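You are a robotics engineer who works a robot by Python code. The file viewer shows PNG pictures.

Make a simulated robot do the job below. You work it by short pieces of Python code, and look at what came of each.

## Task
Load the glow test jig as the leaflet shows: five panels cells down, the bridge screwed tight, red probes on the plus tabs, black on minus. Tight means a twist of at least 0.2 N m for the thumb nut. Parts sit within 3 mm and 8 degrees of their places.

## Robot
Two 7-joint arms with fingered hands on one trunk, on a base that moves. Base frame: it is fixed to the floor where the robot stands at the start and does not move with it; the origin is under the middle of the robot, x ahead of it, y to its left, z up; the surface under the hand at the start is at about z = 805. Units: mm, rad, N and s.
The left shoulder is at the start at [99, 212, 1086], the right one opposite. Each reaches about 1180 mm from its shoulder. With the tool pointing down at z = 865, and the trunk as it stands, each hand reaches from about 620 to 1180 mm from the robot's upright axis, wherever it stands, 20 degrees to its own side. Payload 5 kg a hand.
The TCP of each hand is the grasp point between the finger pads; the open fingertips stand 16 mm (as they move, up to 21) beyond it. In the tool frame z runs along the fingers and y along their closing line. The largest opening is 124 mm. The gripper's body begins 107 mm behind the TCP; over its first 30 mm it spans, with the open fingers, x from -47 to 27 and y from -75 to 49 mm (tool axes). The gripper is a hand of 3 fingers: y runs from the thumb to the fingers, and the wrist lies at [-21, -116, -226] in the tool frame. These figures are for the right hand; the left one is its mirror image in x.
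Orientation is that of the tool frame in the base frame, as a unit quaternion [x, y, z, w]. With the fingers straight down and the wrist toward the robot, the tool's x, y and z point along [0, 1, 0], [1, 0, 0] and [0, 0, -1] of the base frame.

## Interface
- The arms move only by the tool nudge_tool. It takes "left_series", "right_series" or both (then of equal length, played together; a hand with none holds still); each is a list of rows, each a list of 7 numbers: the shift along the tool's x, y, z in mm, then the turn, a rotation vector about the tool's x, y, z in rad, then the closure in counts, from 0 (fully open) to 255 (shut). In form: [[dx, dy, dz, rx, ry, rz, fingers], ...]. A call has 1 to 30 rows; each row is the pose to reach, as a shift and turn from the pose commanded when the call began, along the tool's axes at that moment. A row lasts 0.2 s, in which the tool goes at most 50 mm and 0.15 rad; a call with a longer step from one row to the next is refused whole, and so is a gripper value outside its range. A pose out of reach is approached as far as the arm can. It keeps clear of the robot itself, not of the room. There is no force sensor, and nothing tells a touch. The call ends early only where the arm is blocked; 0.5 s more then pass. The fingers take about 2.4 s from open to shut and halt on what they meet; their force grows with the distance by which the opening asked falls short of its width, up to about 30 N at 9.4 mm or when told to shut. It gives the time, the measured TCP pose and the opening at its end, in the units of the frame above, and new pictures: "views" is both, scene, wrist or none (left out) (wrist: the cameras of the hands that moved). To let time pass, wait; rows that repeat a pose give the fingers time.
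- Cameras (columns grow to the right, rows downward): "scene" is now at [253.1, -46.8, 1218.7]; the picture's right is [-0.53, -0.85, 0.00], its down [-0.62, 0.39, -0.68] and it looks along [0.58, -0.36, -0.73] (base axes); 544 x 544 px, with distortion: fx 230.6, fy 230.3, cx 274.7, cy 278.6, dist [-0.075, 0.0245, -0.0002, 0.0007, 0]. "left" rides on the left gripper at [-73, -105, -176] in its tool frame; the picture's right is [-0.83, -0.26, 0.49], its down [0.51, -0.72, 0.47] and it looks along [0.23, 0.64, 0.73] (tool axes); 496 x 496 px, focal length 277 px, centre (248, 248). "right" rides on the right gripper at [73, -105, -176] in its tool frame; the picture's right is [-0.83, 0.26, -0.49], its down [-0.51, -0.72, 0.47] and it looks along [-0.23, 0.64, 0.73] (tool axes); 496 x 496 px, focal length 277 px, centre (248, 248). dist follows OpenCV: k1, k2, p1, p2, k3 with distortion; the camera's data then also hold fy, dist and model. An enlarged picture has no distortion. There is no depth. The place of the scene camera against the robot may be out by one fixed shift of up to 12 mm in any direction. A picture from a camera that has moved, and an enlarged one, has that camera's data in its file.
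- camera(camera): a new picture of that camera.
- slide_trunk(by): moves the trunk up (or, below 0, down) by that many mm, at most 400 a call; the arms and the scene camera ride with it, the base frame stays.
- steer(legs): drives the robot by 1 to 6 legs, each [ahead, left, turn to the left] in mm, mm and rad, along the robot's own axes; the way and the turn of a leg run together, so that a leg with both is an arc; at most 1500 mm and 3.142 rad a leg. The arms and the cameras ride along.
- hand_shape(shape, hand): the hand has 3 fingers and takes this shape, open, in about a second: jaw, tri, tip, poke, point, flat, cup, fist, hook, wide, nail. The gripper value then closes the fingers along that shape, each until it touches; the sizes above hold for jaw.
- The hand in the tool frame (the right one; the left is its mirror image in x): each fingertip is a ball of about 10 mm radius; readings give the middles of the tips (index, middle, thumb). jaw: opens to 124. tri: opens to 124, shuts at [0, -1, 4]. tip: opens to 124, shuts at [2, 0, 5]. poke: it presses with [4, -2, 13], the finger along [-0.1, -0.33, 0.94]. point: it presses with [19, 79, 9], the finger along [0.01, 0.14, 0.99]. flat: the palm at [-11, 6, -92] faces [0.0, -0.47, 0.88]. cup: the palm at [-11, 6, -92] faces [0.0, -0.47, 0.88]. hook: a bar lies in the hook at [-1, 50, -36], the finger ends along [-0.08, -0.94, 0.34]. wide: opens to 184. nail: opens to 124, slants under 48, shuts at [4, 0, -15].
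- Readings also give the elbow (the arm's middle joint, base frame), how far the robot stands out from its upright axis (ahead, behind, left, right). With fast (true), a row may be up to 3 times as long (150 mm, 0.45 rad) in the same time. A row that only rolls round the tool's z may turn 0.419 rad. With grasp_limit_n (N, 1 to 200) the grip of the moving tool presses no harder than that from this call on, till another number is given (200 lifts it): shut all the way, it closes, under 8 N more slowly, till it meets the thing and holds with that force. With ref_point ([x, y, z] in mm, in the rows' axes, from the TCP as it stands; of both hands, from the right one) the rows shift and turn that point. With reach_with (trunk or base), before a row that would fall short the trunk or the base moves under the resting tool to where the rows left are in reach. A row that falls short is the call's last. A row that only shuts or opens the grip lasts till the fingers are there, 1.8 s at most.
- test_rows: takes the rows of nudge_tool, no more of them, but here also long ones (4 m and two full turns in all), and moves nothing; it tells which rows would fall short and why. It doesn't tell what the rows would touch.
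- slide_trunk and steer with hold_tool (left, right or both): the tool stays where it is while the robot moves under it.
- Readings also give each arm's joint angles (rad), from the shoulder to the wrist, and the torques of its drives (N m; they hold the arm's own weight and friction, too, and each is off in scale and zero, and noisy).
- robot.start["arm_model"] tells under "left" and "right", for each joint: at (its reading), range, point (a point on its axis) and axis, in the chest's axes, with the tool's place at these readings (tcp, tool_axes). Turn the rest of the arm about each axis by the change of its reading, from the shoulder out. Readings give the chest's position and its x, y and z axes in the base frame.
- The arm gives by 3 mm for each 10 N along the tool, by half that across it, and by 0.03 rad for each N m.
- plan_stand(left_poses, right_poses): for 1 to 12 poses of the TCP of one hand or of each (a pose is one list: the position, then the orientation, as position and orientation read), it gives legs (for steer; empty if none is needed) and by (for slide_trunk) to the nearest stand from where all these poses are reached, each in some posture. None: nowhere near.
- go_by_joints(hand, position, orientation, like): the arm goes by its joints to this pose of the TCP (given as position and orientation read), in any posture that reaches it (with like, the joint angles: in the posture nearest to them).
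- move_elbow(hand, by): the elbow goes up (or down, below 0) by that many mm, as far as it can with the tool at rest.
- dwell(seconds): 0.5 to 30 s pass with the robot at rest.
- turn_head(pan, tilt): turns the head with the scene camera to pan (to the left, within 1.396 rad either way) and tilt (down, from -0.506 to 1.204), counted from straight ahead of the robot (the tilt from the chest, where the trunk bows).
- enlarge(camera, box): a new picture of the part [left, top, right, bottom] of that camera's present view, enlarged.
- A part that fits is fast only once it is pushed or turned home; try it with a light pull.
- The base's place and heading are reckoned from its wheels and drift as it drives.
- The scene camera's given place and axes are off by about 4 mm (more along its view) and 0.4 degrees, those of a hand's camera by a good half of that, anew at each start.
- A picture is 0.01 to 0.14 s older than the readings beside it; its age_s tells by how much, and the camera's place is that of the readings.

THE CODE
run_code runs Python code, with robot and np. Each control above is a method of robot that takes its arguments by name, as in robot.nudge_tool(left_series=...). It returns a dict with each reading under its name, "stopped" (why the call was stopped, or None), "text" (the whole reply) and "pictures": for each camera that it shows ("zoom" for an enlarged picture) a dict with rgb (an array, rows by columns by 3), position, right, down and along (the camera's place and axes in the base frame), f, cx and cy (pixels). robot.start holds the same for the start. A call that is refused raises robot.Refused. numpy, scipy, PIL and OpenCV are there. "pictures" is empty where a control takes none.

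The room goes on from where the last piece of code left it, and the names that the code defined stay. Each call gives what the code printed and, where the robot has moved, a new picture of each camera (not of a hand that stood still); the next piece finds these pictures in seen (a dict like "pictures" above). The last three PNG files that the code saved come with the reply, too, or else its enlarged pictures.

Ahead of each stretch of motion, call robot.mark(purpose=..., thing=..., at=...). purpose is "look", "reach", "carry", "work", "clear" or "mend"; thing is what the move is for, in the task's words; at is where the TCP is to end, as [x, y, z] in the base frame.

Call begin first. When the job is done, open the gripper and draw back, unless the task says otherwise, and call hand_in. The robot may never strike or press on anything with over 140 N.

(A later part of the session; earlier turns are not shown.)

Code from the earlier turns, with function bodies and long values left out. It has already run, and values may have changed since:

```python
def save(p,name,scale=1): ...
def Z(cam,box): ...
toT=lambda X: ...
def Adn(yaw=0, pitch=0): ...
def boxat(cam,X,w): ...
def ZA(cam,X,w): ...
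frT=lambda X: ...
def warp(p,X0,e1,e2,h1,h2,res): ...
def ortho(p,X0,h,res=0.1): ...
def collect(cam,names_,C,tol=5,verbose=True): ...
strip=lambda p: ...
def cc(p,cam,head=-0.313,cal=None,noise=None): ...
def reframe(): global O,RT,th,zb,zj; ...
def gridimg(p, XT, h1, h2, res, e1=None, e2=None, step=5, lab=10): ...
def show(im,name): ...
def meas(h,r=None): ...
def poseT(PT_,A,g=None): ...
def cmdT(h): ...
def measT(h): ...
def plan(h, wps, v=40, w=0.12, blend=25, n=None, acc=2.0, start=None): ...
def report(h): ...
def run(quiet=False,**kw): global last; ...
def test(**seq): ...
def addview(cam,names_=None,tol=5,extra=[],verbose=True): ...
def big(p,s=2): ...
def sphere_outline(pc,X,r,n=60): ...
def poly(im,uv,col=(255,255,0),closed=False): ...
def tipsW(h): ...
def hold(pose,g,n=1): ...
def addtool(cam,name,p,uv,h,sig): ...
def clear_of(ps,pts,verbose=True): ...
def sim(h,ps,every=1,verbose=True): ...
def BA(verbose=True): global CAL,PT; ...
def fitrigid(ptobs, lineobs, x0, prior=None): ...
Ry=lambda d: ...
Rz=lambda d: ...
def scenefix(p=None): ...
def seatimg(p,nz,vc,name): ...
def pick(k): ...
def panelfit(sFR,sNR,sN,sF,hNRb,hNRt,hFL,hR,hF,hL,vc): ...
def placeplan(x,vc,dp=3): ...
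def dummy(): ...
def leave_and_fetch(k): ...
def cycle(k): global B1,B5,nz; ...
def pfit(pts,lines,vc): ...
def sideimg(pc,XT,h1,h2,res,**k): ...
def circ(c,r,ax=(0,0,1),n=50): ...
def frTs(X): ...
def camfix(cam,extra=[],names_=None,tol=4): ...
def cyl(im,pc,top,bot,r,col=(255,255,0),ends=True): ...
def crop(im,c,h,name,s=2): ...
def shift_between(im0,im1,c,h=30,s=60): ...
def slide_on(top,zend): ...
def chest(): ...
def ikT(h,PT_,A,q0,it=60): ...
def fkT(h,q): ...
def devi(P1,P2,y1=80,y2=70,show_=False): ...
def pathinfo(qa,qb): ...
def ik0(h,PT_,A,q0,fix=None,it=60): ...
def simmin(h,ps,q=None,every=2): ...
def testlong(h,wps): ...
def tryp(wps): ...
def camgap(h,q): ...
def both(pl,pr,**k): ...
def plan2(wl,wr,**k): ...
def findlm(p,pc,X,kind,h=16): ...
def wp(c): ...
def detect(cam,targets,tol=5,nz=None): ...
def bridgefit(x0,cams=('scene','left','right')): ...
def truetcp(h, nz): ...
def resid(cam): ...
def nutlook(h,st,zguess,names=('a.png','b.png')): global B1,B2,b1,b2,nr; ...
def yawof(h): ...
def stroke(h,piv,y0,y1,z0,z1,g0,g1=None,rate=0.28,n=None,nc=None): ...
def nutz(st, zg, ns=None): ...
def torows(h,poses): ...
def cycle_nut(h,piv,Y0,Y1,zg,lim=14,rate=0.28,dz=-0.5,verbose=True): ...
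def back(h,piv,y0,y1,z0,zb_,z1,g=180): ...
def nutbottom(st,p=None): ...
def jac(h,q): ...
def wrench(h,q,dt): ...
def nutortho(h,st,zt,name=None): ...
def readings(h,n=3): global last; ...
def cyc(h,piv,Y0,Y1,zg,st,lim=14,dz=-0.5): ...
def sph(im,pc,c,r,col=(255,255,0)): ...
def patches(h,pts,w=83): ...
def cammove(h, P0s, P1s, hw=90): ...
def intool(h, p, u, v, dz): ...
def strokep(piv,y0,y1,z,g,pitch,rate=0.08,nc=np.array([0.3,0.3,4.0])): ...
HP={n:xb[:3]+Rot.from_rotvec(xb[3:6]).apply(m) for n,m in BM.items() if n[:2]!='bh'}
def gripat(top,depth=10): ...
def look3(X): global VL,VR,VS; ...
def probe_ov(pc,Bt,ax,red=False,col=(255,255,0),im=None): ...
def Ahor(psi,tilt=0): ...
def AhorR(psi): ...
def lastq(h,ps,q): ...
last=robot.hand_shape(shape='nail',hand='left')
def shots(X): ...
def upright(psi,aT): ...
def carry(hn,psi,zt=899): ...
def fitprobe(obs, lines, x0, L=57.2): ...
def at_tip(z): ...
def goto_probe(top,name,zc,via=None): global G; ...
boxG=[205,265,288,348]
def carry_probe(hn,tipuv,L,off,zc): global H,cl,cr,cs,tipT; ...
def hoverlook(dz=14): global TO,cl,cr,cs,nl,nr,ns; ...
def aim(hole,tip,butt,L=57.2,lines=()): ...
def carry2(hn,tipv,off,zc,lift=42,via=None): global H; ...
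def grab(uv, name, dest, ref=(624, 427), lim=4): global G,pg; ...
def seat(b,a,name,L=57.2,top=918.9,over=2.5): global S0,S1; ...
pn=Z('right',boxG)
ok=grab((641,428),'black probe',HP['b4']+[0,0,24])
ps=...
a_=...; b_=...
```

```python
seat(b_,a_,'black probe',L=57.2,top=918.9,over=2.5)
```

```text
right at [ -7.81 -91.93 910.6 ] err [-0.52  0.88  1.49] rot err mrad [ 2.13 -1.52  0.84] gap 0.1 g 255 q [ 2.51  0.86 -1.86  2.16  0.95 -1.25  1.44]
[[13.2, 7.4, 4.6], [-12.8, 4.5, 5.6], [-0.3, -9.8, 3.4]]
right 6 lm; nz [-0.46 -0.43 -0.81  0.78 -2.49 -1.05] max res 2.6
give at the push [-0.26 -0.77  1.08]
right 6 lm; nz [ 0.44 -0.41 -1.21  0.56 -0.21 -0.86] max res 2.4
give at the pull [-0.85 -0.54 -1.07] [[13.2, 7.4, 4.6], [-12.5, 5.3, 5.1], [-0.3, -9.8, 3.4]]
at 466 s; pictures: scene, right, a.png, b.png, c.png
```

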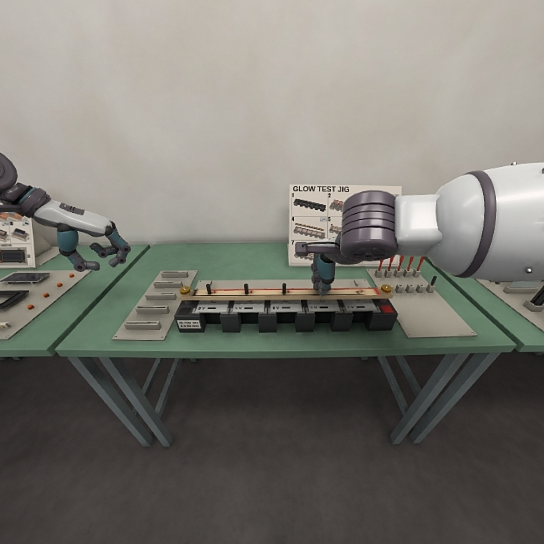

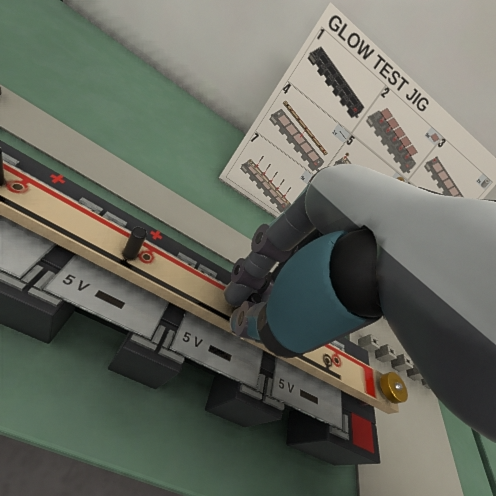

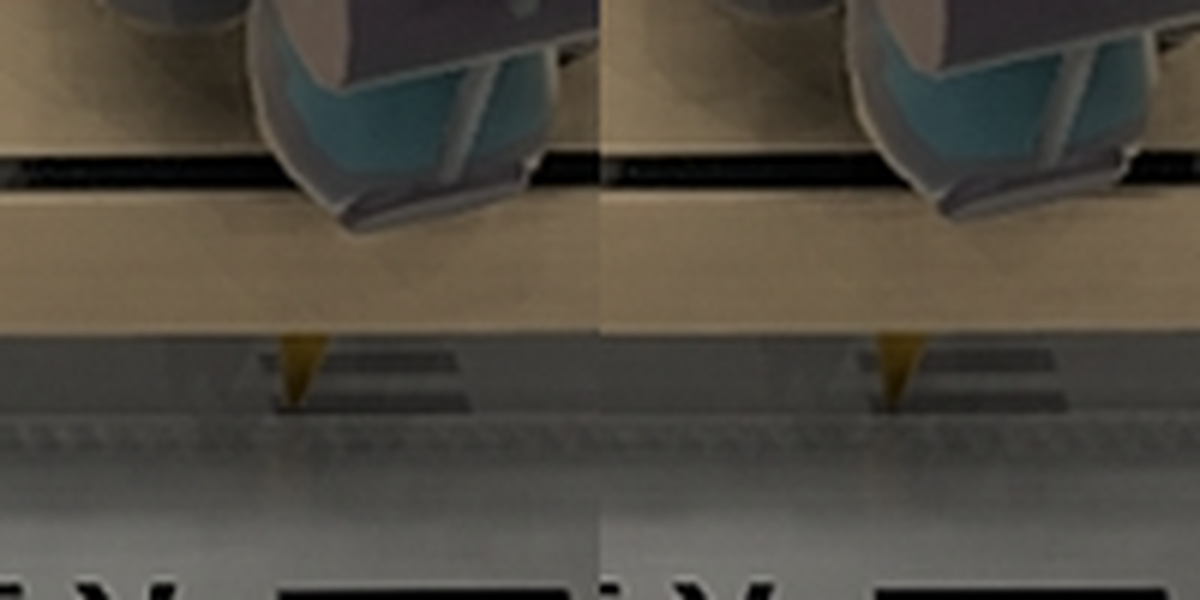

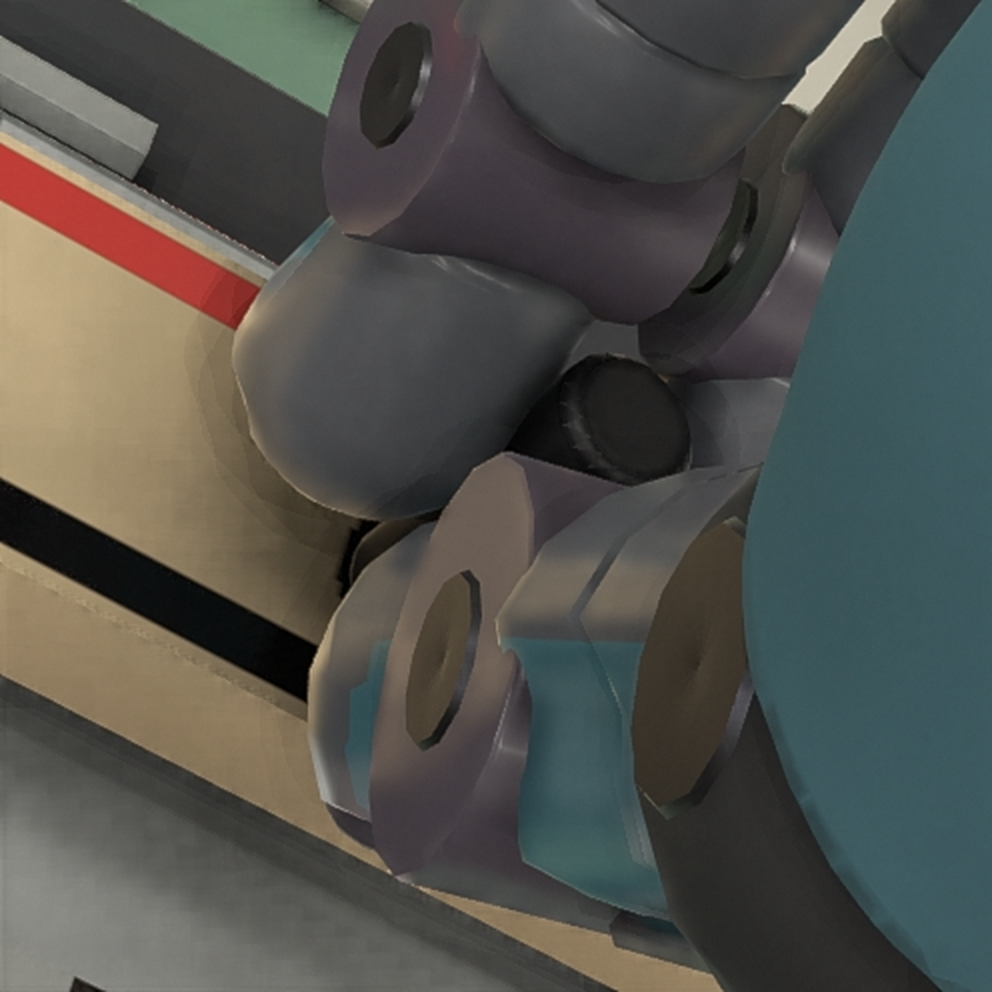

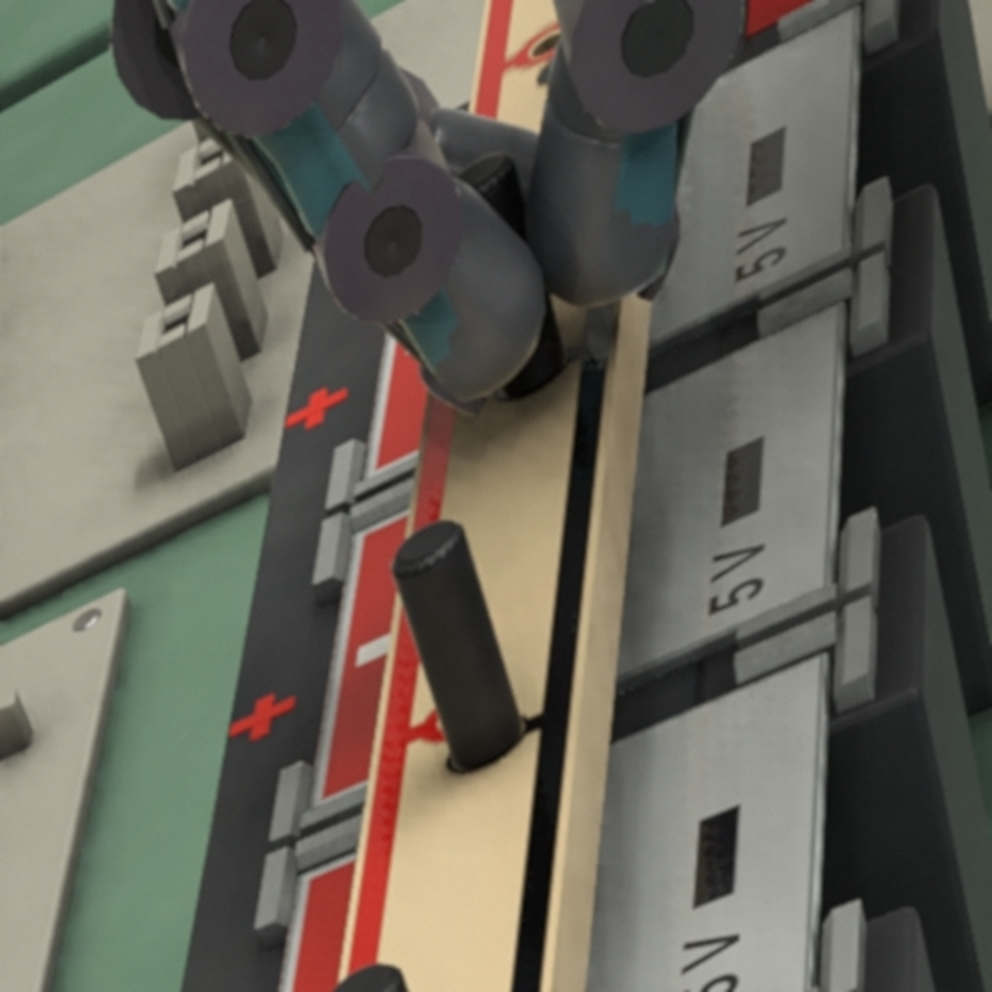

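```python
ps=goto_probe((110.5,-473.4,860.85),'black probe',948)
t=test(right=ps)
run(right=ps,grasp_limit_n=4)
pn=Z('right',boxG); save(pn,'a.png',2)
```

```text
every row is in reach
right fingertips at the last pose, as now bent (base frame): [[570.0, -808.0, 851.0], [562.0, -831.0, 851.0], [521.0, -805.0, 851.0]]
right at [ 107.9  -474.56  856.7 ] err [-0.16 -0.16  1.81] rot err mrad [-4.42 -2.57 -0.4 ] gap 25.7 g 200 q [ 2.44  1.22 -1.9   1.59  1.33 -0.81  0.5 ]
at 471 s; pictures: scene, right, a.png
```

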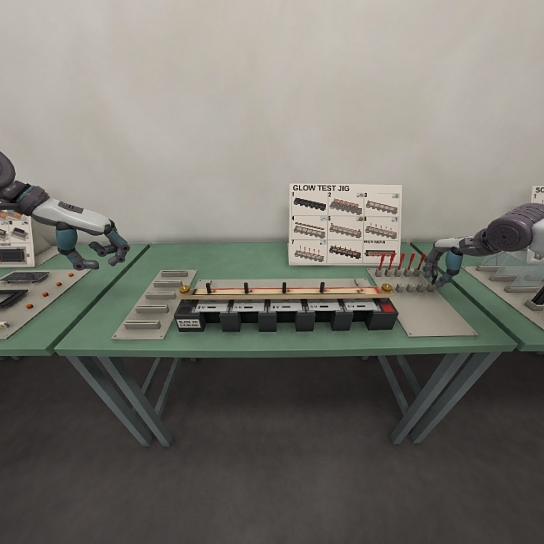

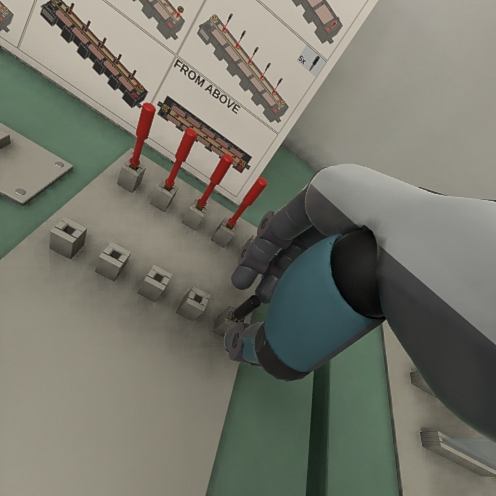

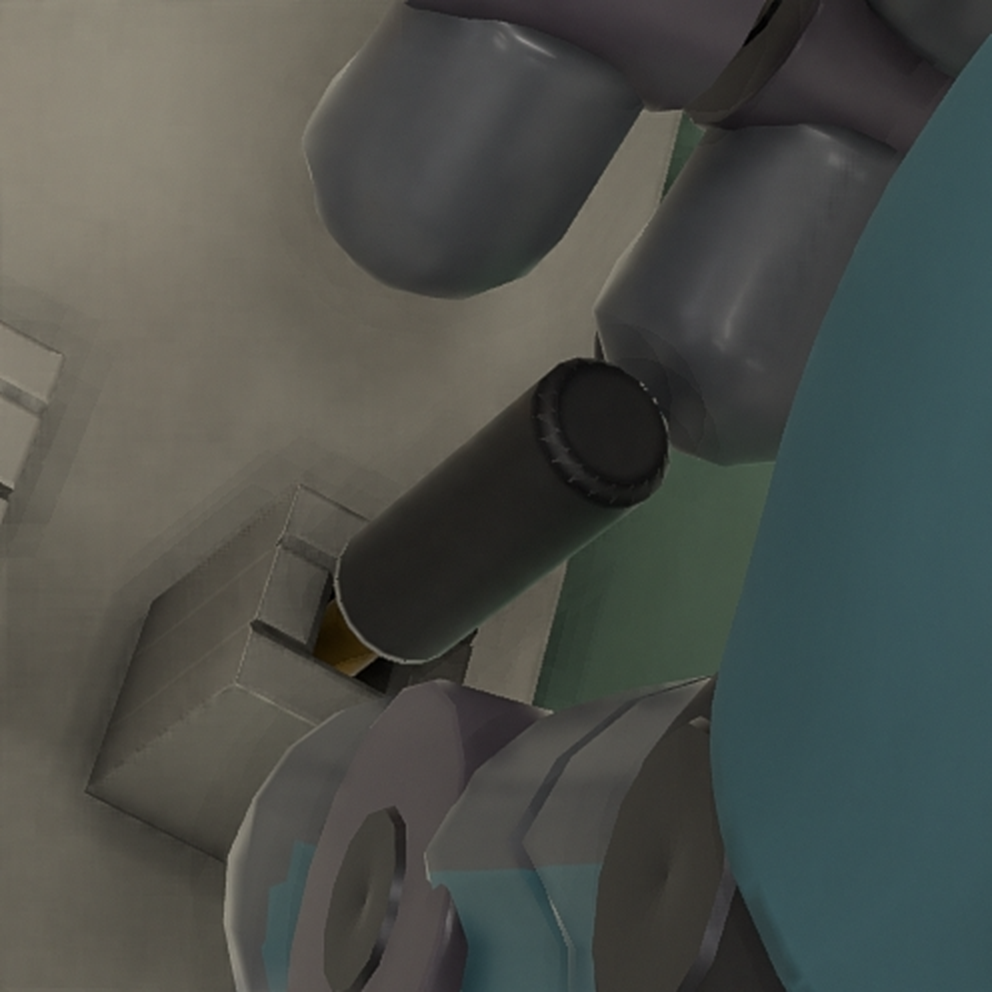

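```python
ok=grab((615,421),'black probe',HP['b5']+[0,0,24])
print(ok)
if ok:
    ps=carry2('b5',[2.9,0.3,-52.2],(-0.5,1.7,-0.3),964)
    run(right=ps,grasp_limit_n=4); print(last['right_fingertips'])
    hoverlook()
else: save(pg,'a.png',2)
```

```text
correction [0.06 0.7  0.  ]
[[12.1, 6.0, 5.4], [-11.5, 8.3, 5.0], [0.4, -13.3, 4.5]] 473.2
True
right at [  -5.35 -188.11  950.6 ] err [-0.37 -0.79  1.21] rot err mrad [ 1.91  2.7  -0.21] gap 0.0 g 255 q [ 2.59  1.04 -1.85  2.12  1.12 -1.2   1.19]
[[11.6, 4.7, 5.1], [-11.5, 8.3, 5.0], [0.1, -12.4, 2.8]]
scene 6 lm; nz [-0.05  0.07 -0.06 -0.26 -0.57 -0.11] max res 1.1
right 5 lm; nz [ 0.09 -0.15 -0.44  0.48 -1.4  -0.42] max res 1.9
left 9 lm; nz [-0.05  1.58 -0.3  -0.41 -0.32 -1.28] max res 3.2
true-cmd [-0.51 -0.42  1.53]
at 477 s; pictures: scene, right, a.png, b.png, c.png
```

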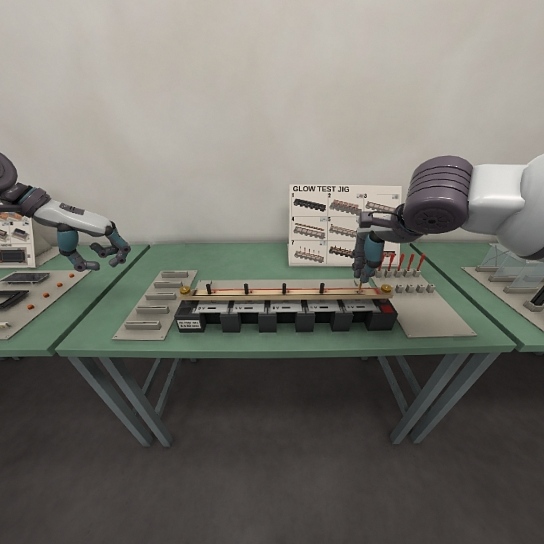

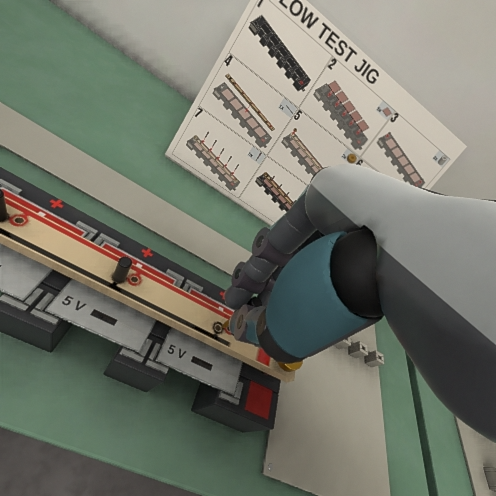

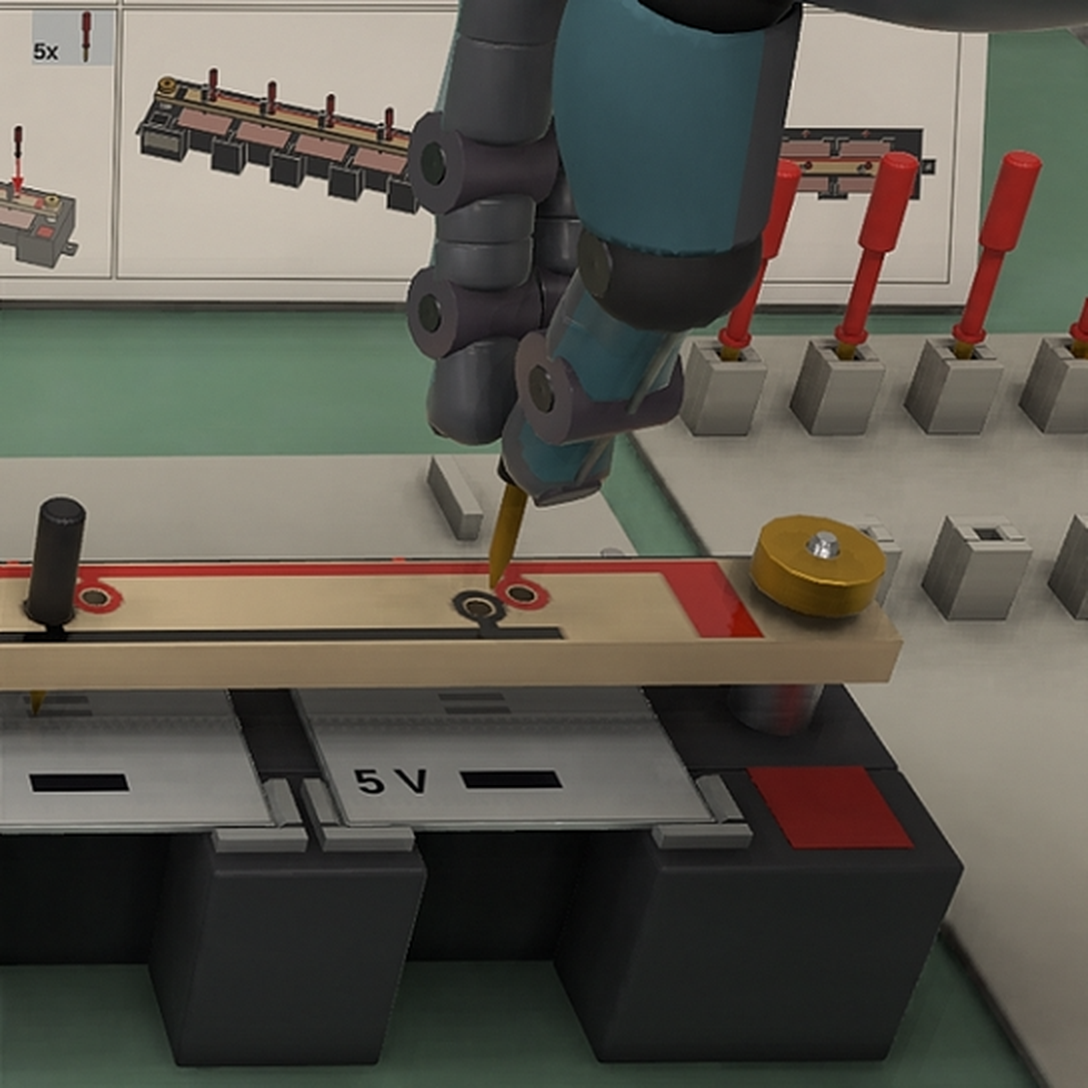

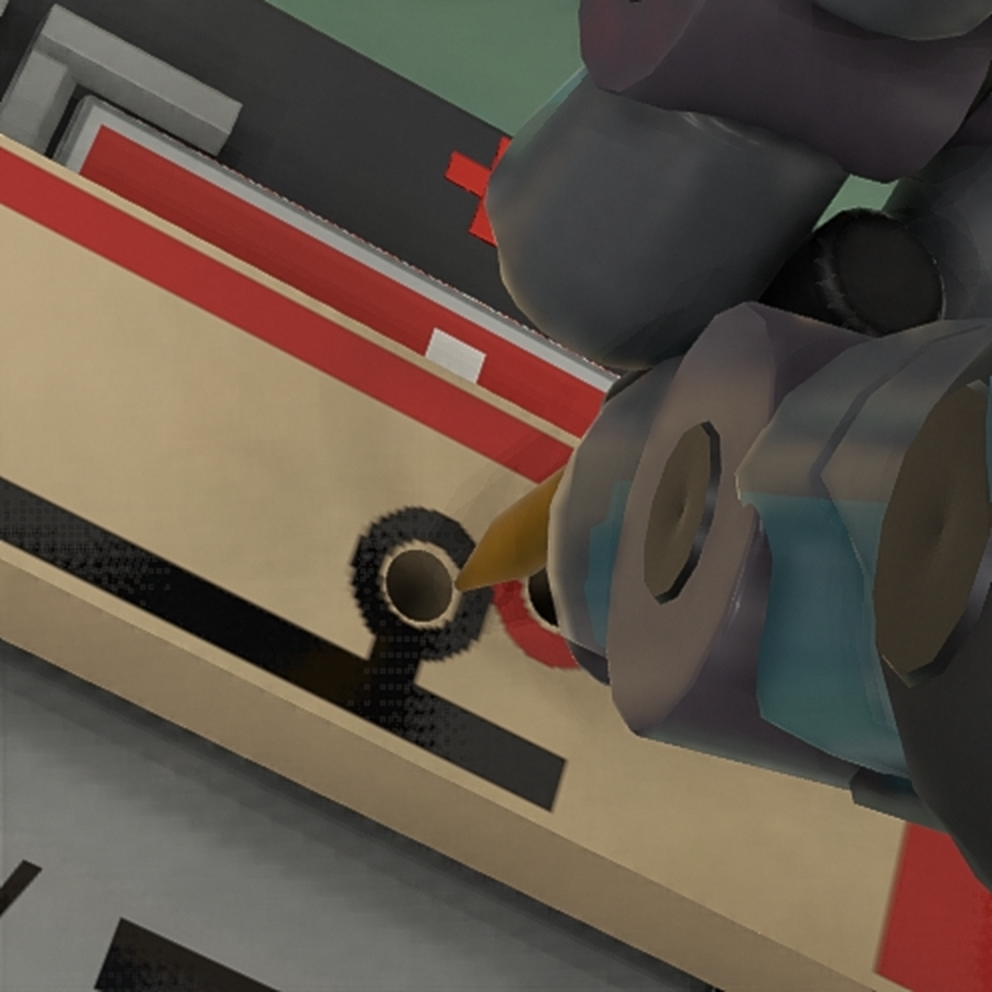

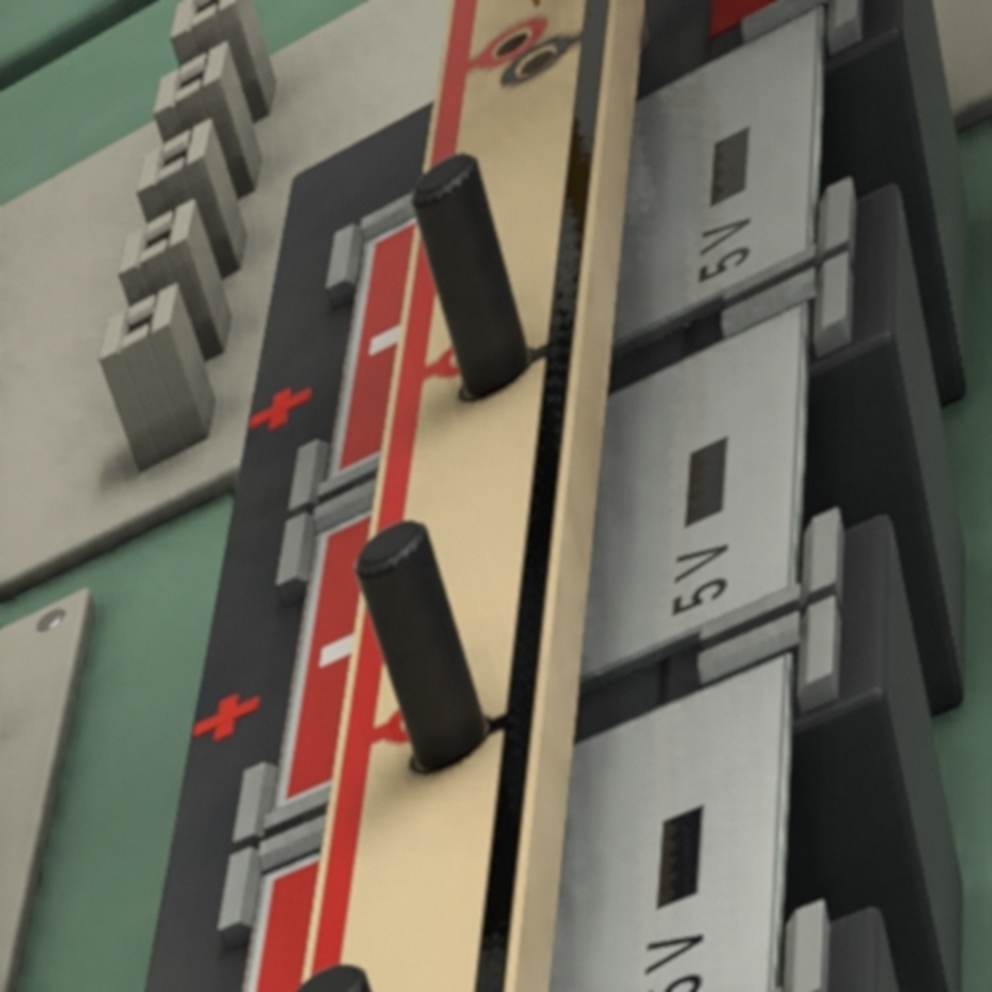

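```python
b_,a_=aim(hole=dict(s=(478,607),r=(419,585),l=(533,61)),tip=dict(s=(493,588),r=(457,586),l=(537,7)),butt=dict(r=(885,271)),L=57.2,lines=[('s',516,490)])
print(b_,a_,np.degrees(np.arccos(-a_[2])))
```

```text
shifts {'s': array([3.2, 1.9]), 'r': array([4.4, 3.9]), 'l': array([4.2, 0.2])}
butt [  -2.01 -187.21  954.59] tip [  -4.68 -186.08  897.47] lean deg [-2.68  1.13] res [-2.5  1.   0.4  1.1 -2.  -0.7  0.   0.  -0.3]
tip - hole [-2.1  -0.76  6.57]
[  -2.01 -187.21  954.59] [-0.05  0.02 -1.  ] 2.9038810136456505
at 477 s; pictures: none, as the robot has not moved
```

```python
seat(b_,a_,'black probe',L=57.2,top=918.9,over=2.5)
```

```text
right at [  -6.6  -184.52  913.2 ] err [-1.22  0.98  2.15] rot err mrad [-0.83  1.48 -2.55] gap 0.0 g 255 q [ 2.53  1.04 -1.88  2.16  0.98 -1.18  1.27]
[[11.6, 4.7, 5.1], [-11.5, 8.3, 5.0], [0.1, -12.4, 2.8]]
right 5 lm; nz [ 0.43 -0.28 -0.16  0.66 -1.89  0.67] max res 1.9
give at the push [-0.52  1.64  0.92]
right 5 lm; nz [ 0.02  0.31 -0.28 -1.11 -1.09  1.47] max res 1.8
give at the pull [-0.24  2.2  -5.  ] [[11.6, 4.7, 5.1], [-11.5, 8.3, 5.0], [0.1, -12.4, 2.8]]
at 481 s; pictures: scene, right, a.png, b.png, c.png
```

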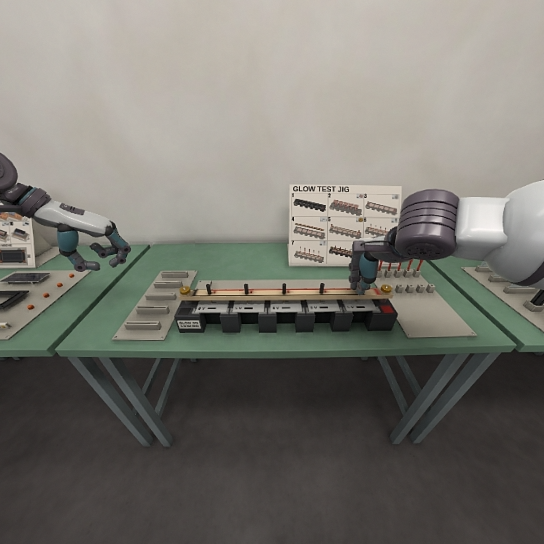

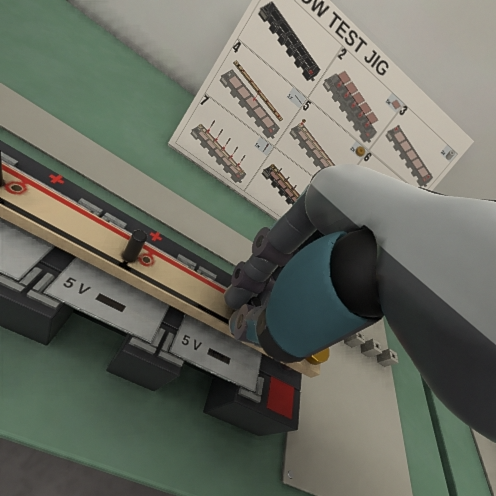

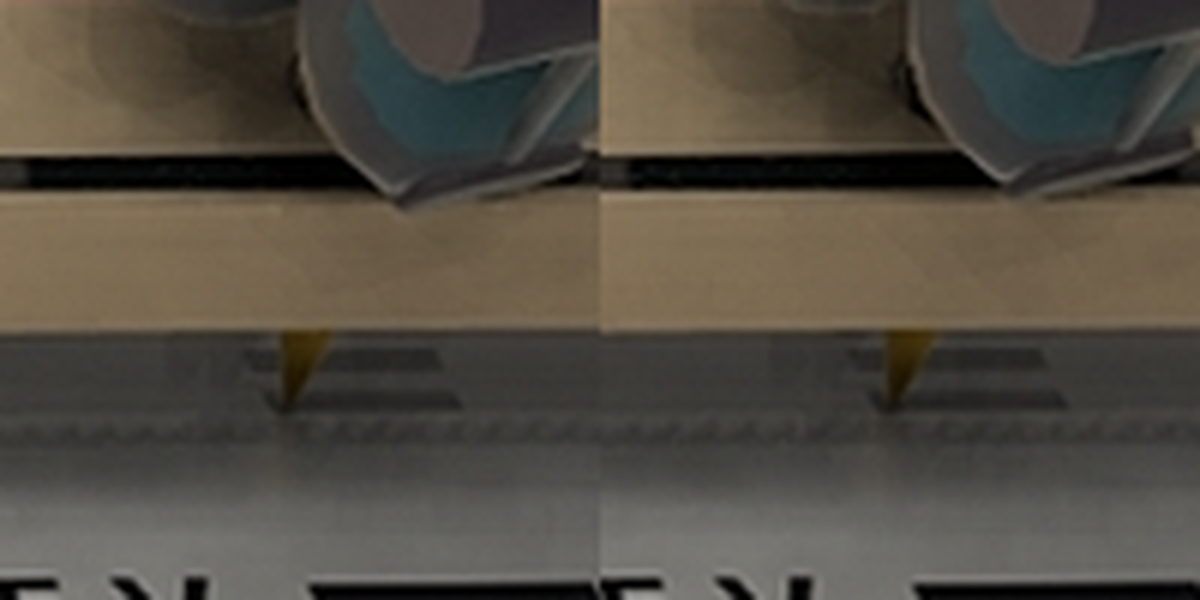

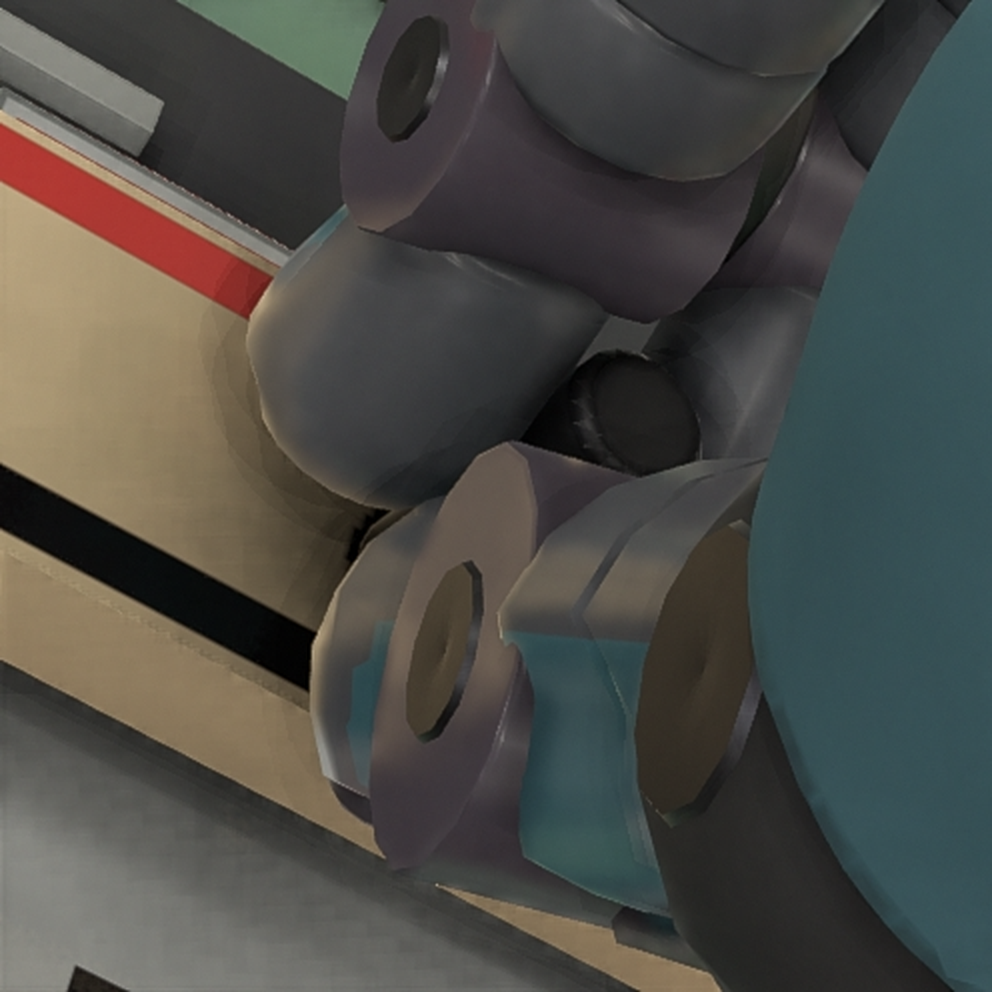

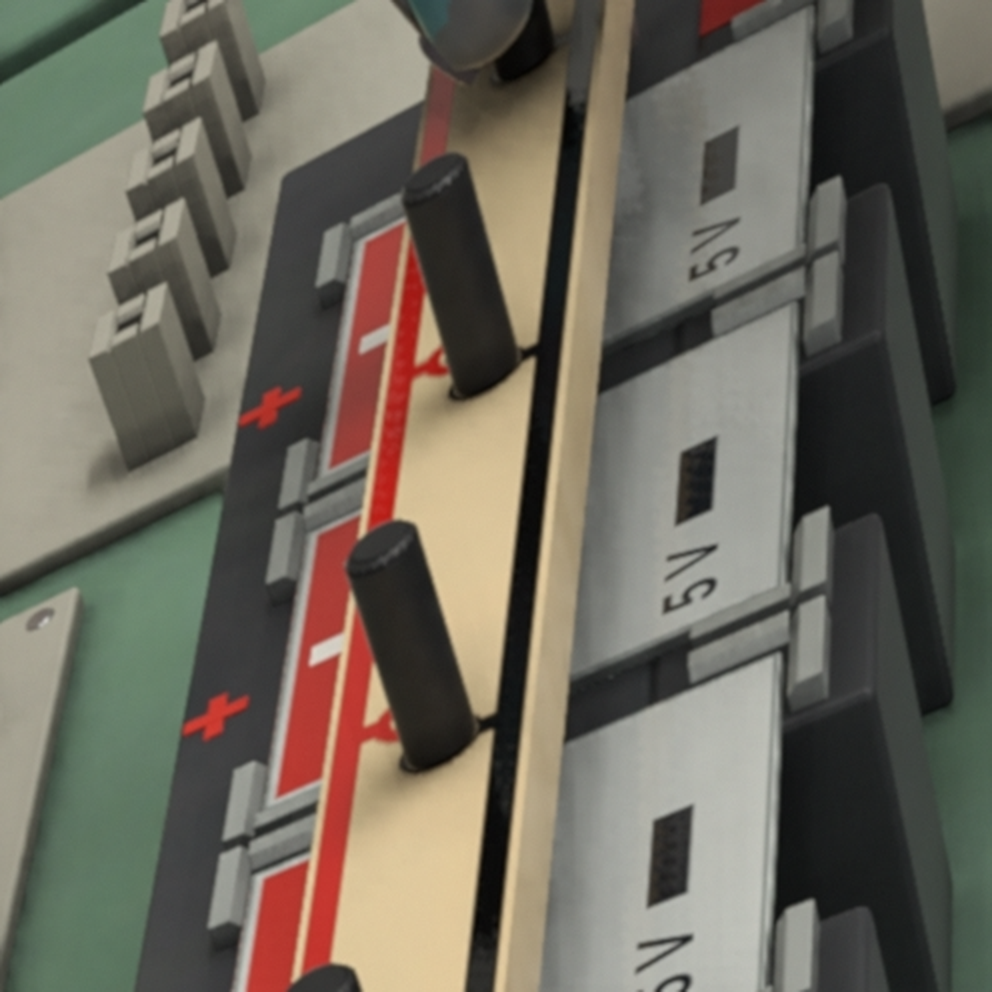

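```python
ps=goto_probe((197.8,-333.1,891.4),'red probe',948)
t=test(right=ps)
print([np.round(toT(p[0]),0) if len(np.shape(p[0]))==1 else None for p in ps] if False else len(ps))
if 'every row is in reach' in t['text']:
    run(right=ps,grasp_limit_n=4)
pn=Z('right',boxG); save(pn,'a.png',2)
```

```text
every row is in reach
right fingertips at the last pose, as now bent (base frame): [[695.0, -701.0, 882.0], [688.0, -724.0, 882.0], [647.0, -698.0, 881.0]]
14
right at [ 195.01 -333.73  885.3 ] err [-0.35  0.37 -0.14] rot err mrad [-3.24 -0.96 -0.37] gap 27.8 g 200 q [ 2.41  0.93 -1.87  1.48  1.27 -0.87  0.7 ]
at 485 s; pictures: scene, right, a.png
```

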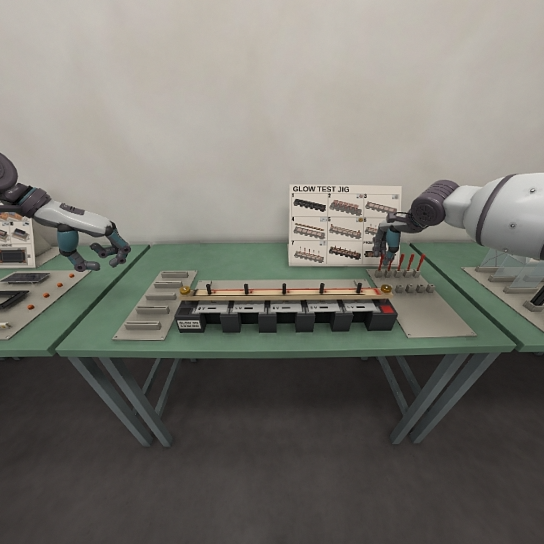

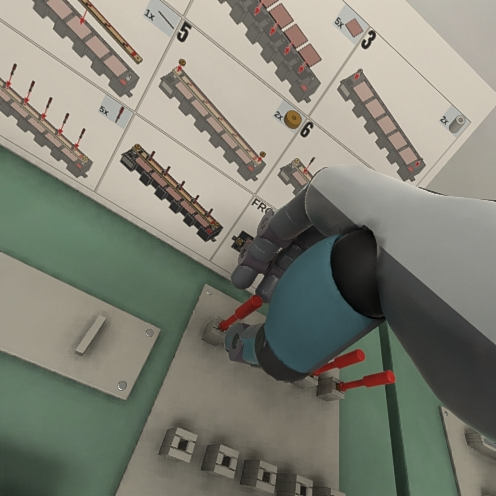

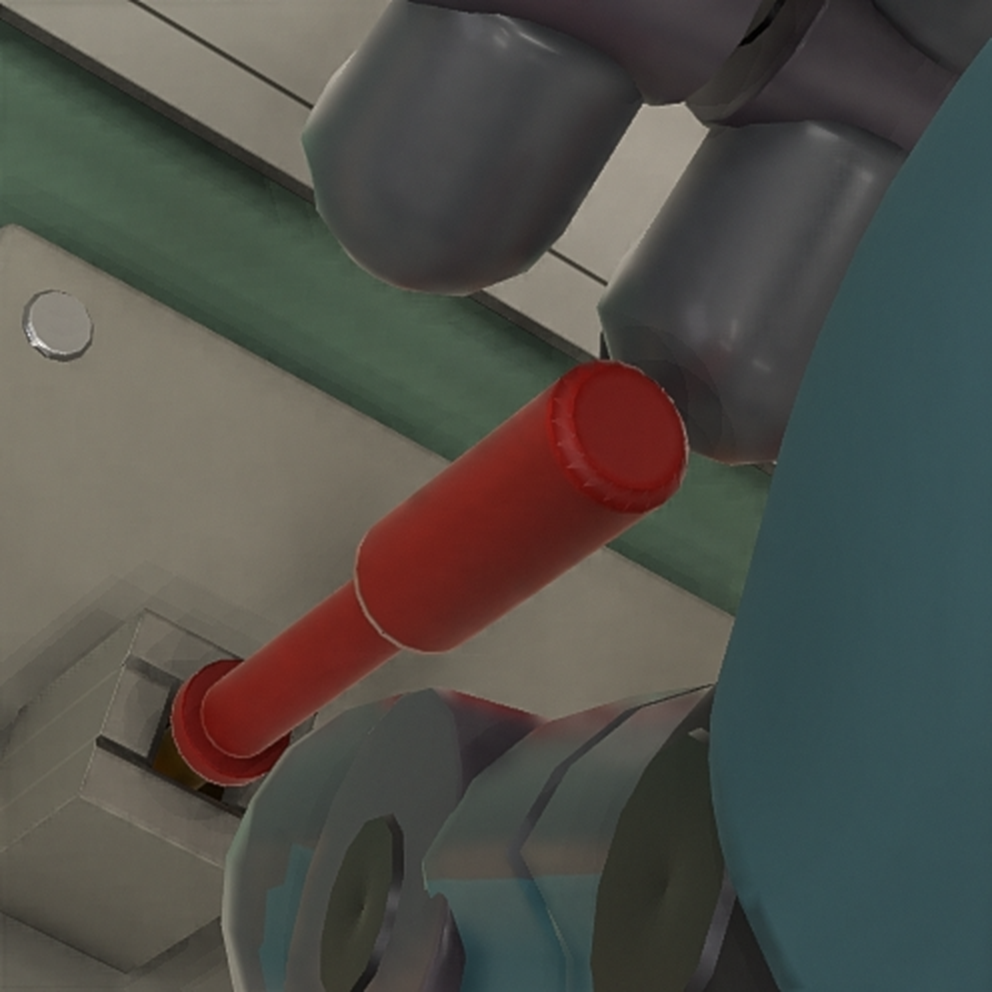

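```python
ok=grab((628,428),'red probe',HP['r1']+[0,0,54])
print(ok)
if ok:
    ps=carry2('r1',[0.8,0.5,-83],(-0.5,1.7,-0.3),997,lift=44)
    t=test(right=ps)
    if 'every row is in reach' in t['text']:
        run(right=ps,grasp_limit_n=4); print(last['right_fingertips'])
        hoverlook(dz=28)
else: save(pg,'a.png',2)
```

```text
correction [ 0.08 -0.28  0.  ]
[[12.0, 5.3, 5.1], [-12.3, 7.3, 5.9], [0.5, -10.6, 4.0]] 486.8
True
every row is in reach
right fingertips at the last pose, as now bent (base frame): [[651.0, -146.0, 976.0], [645.0, -169.0, 976.0], [632.0, -152.0, 976.0]]
right at [  1.35 182.45 980.5 ] err [-0.95  0.98  0.32] rot err mrad [-3.24 -0.96 -0.37] gap 0.1 g 255 q [ 2.6   0.27 -1.77  1.82  1.2  -1.38  1.61]
[[11.9, 1.4, 3.8], [-12.4, 6.1, 5.3], [1.7, -8.2, 2.9]]
scene 6 lm; nz [-0.    0.08 -0.09 -0.29 -0.35  0.03] max res 1.0
right 8 lm; nz [-0.09 -0.18 -0.07 -0.7  -1.58  1.1 ] max res 1.5
left 7 lm; nz [-0.06  1.57 -0.27 -0.2  -0.39 -1.27] max res 3.1
true-cmd [-1.1   1.4   0.16]
at 492 s; pictures: scene, right, a.png, b.png, c.png
```

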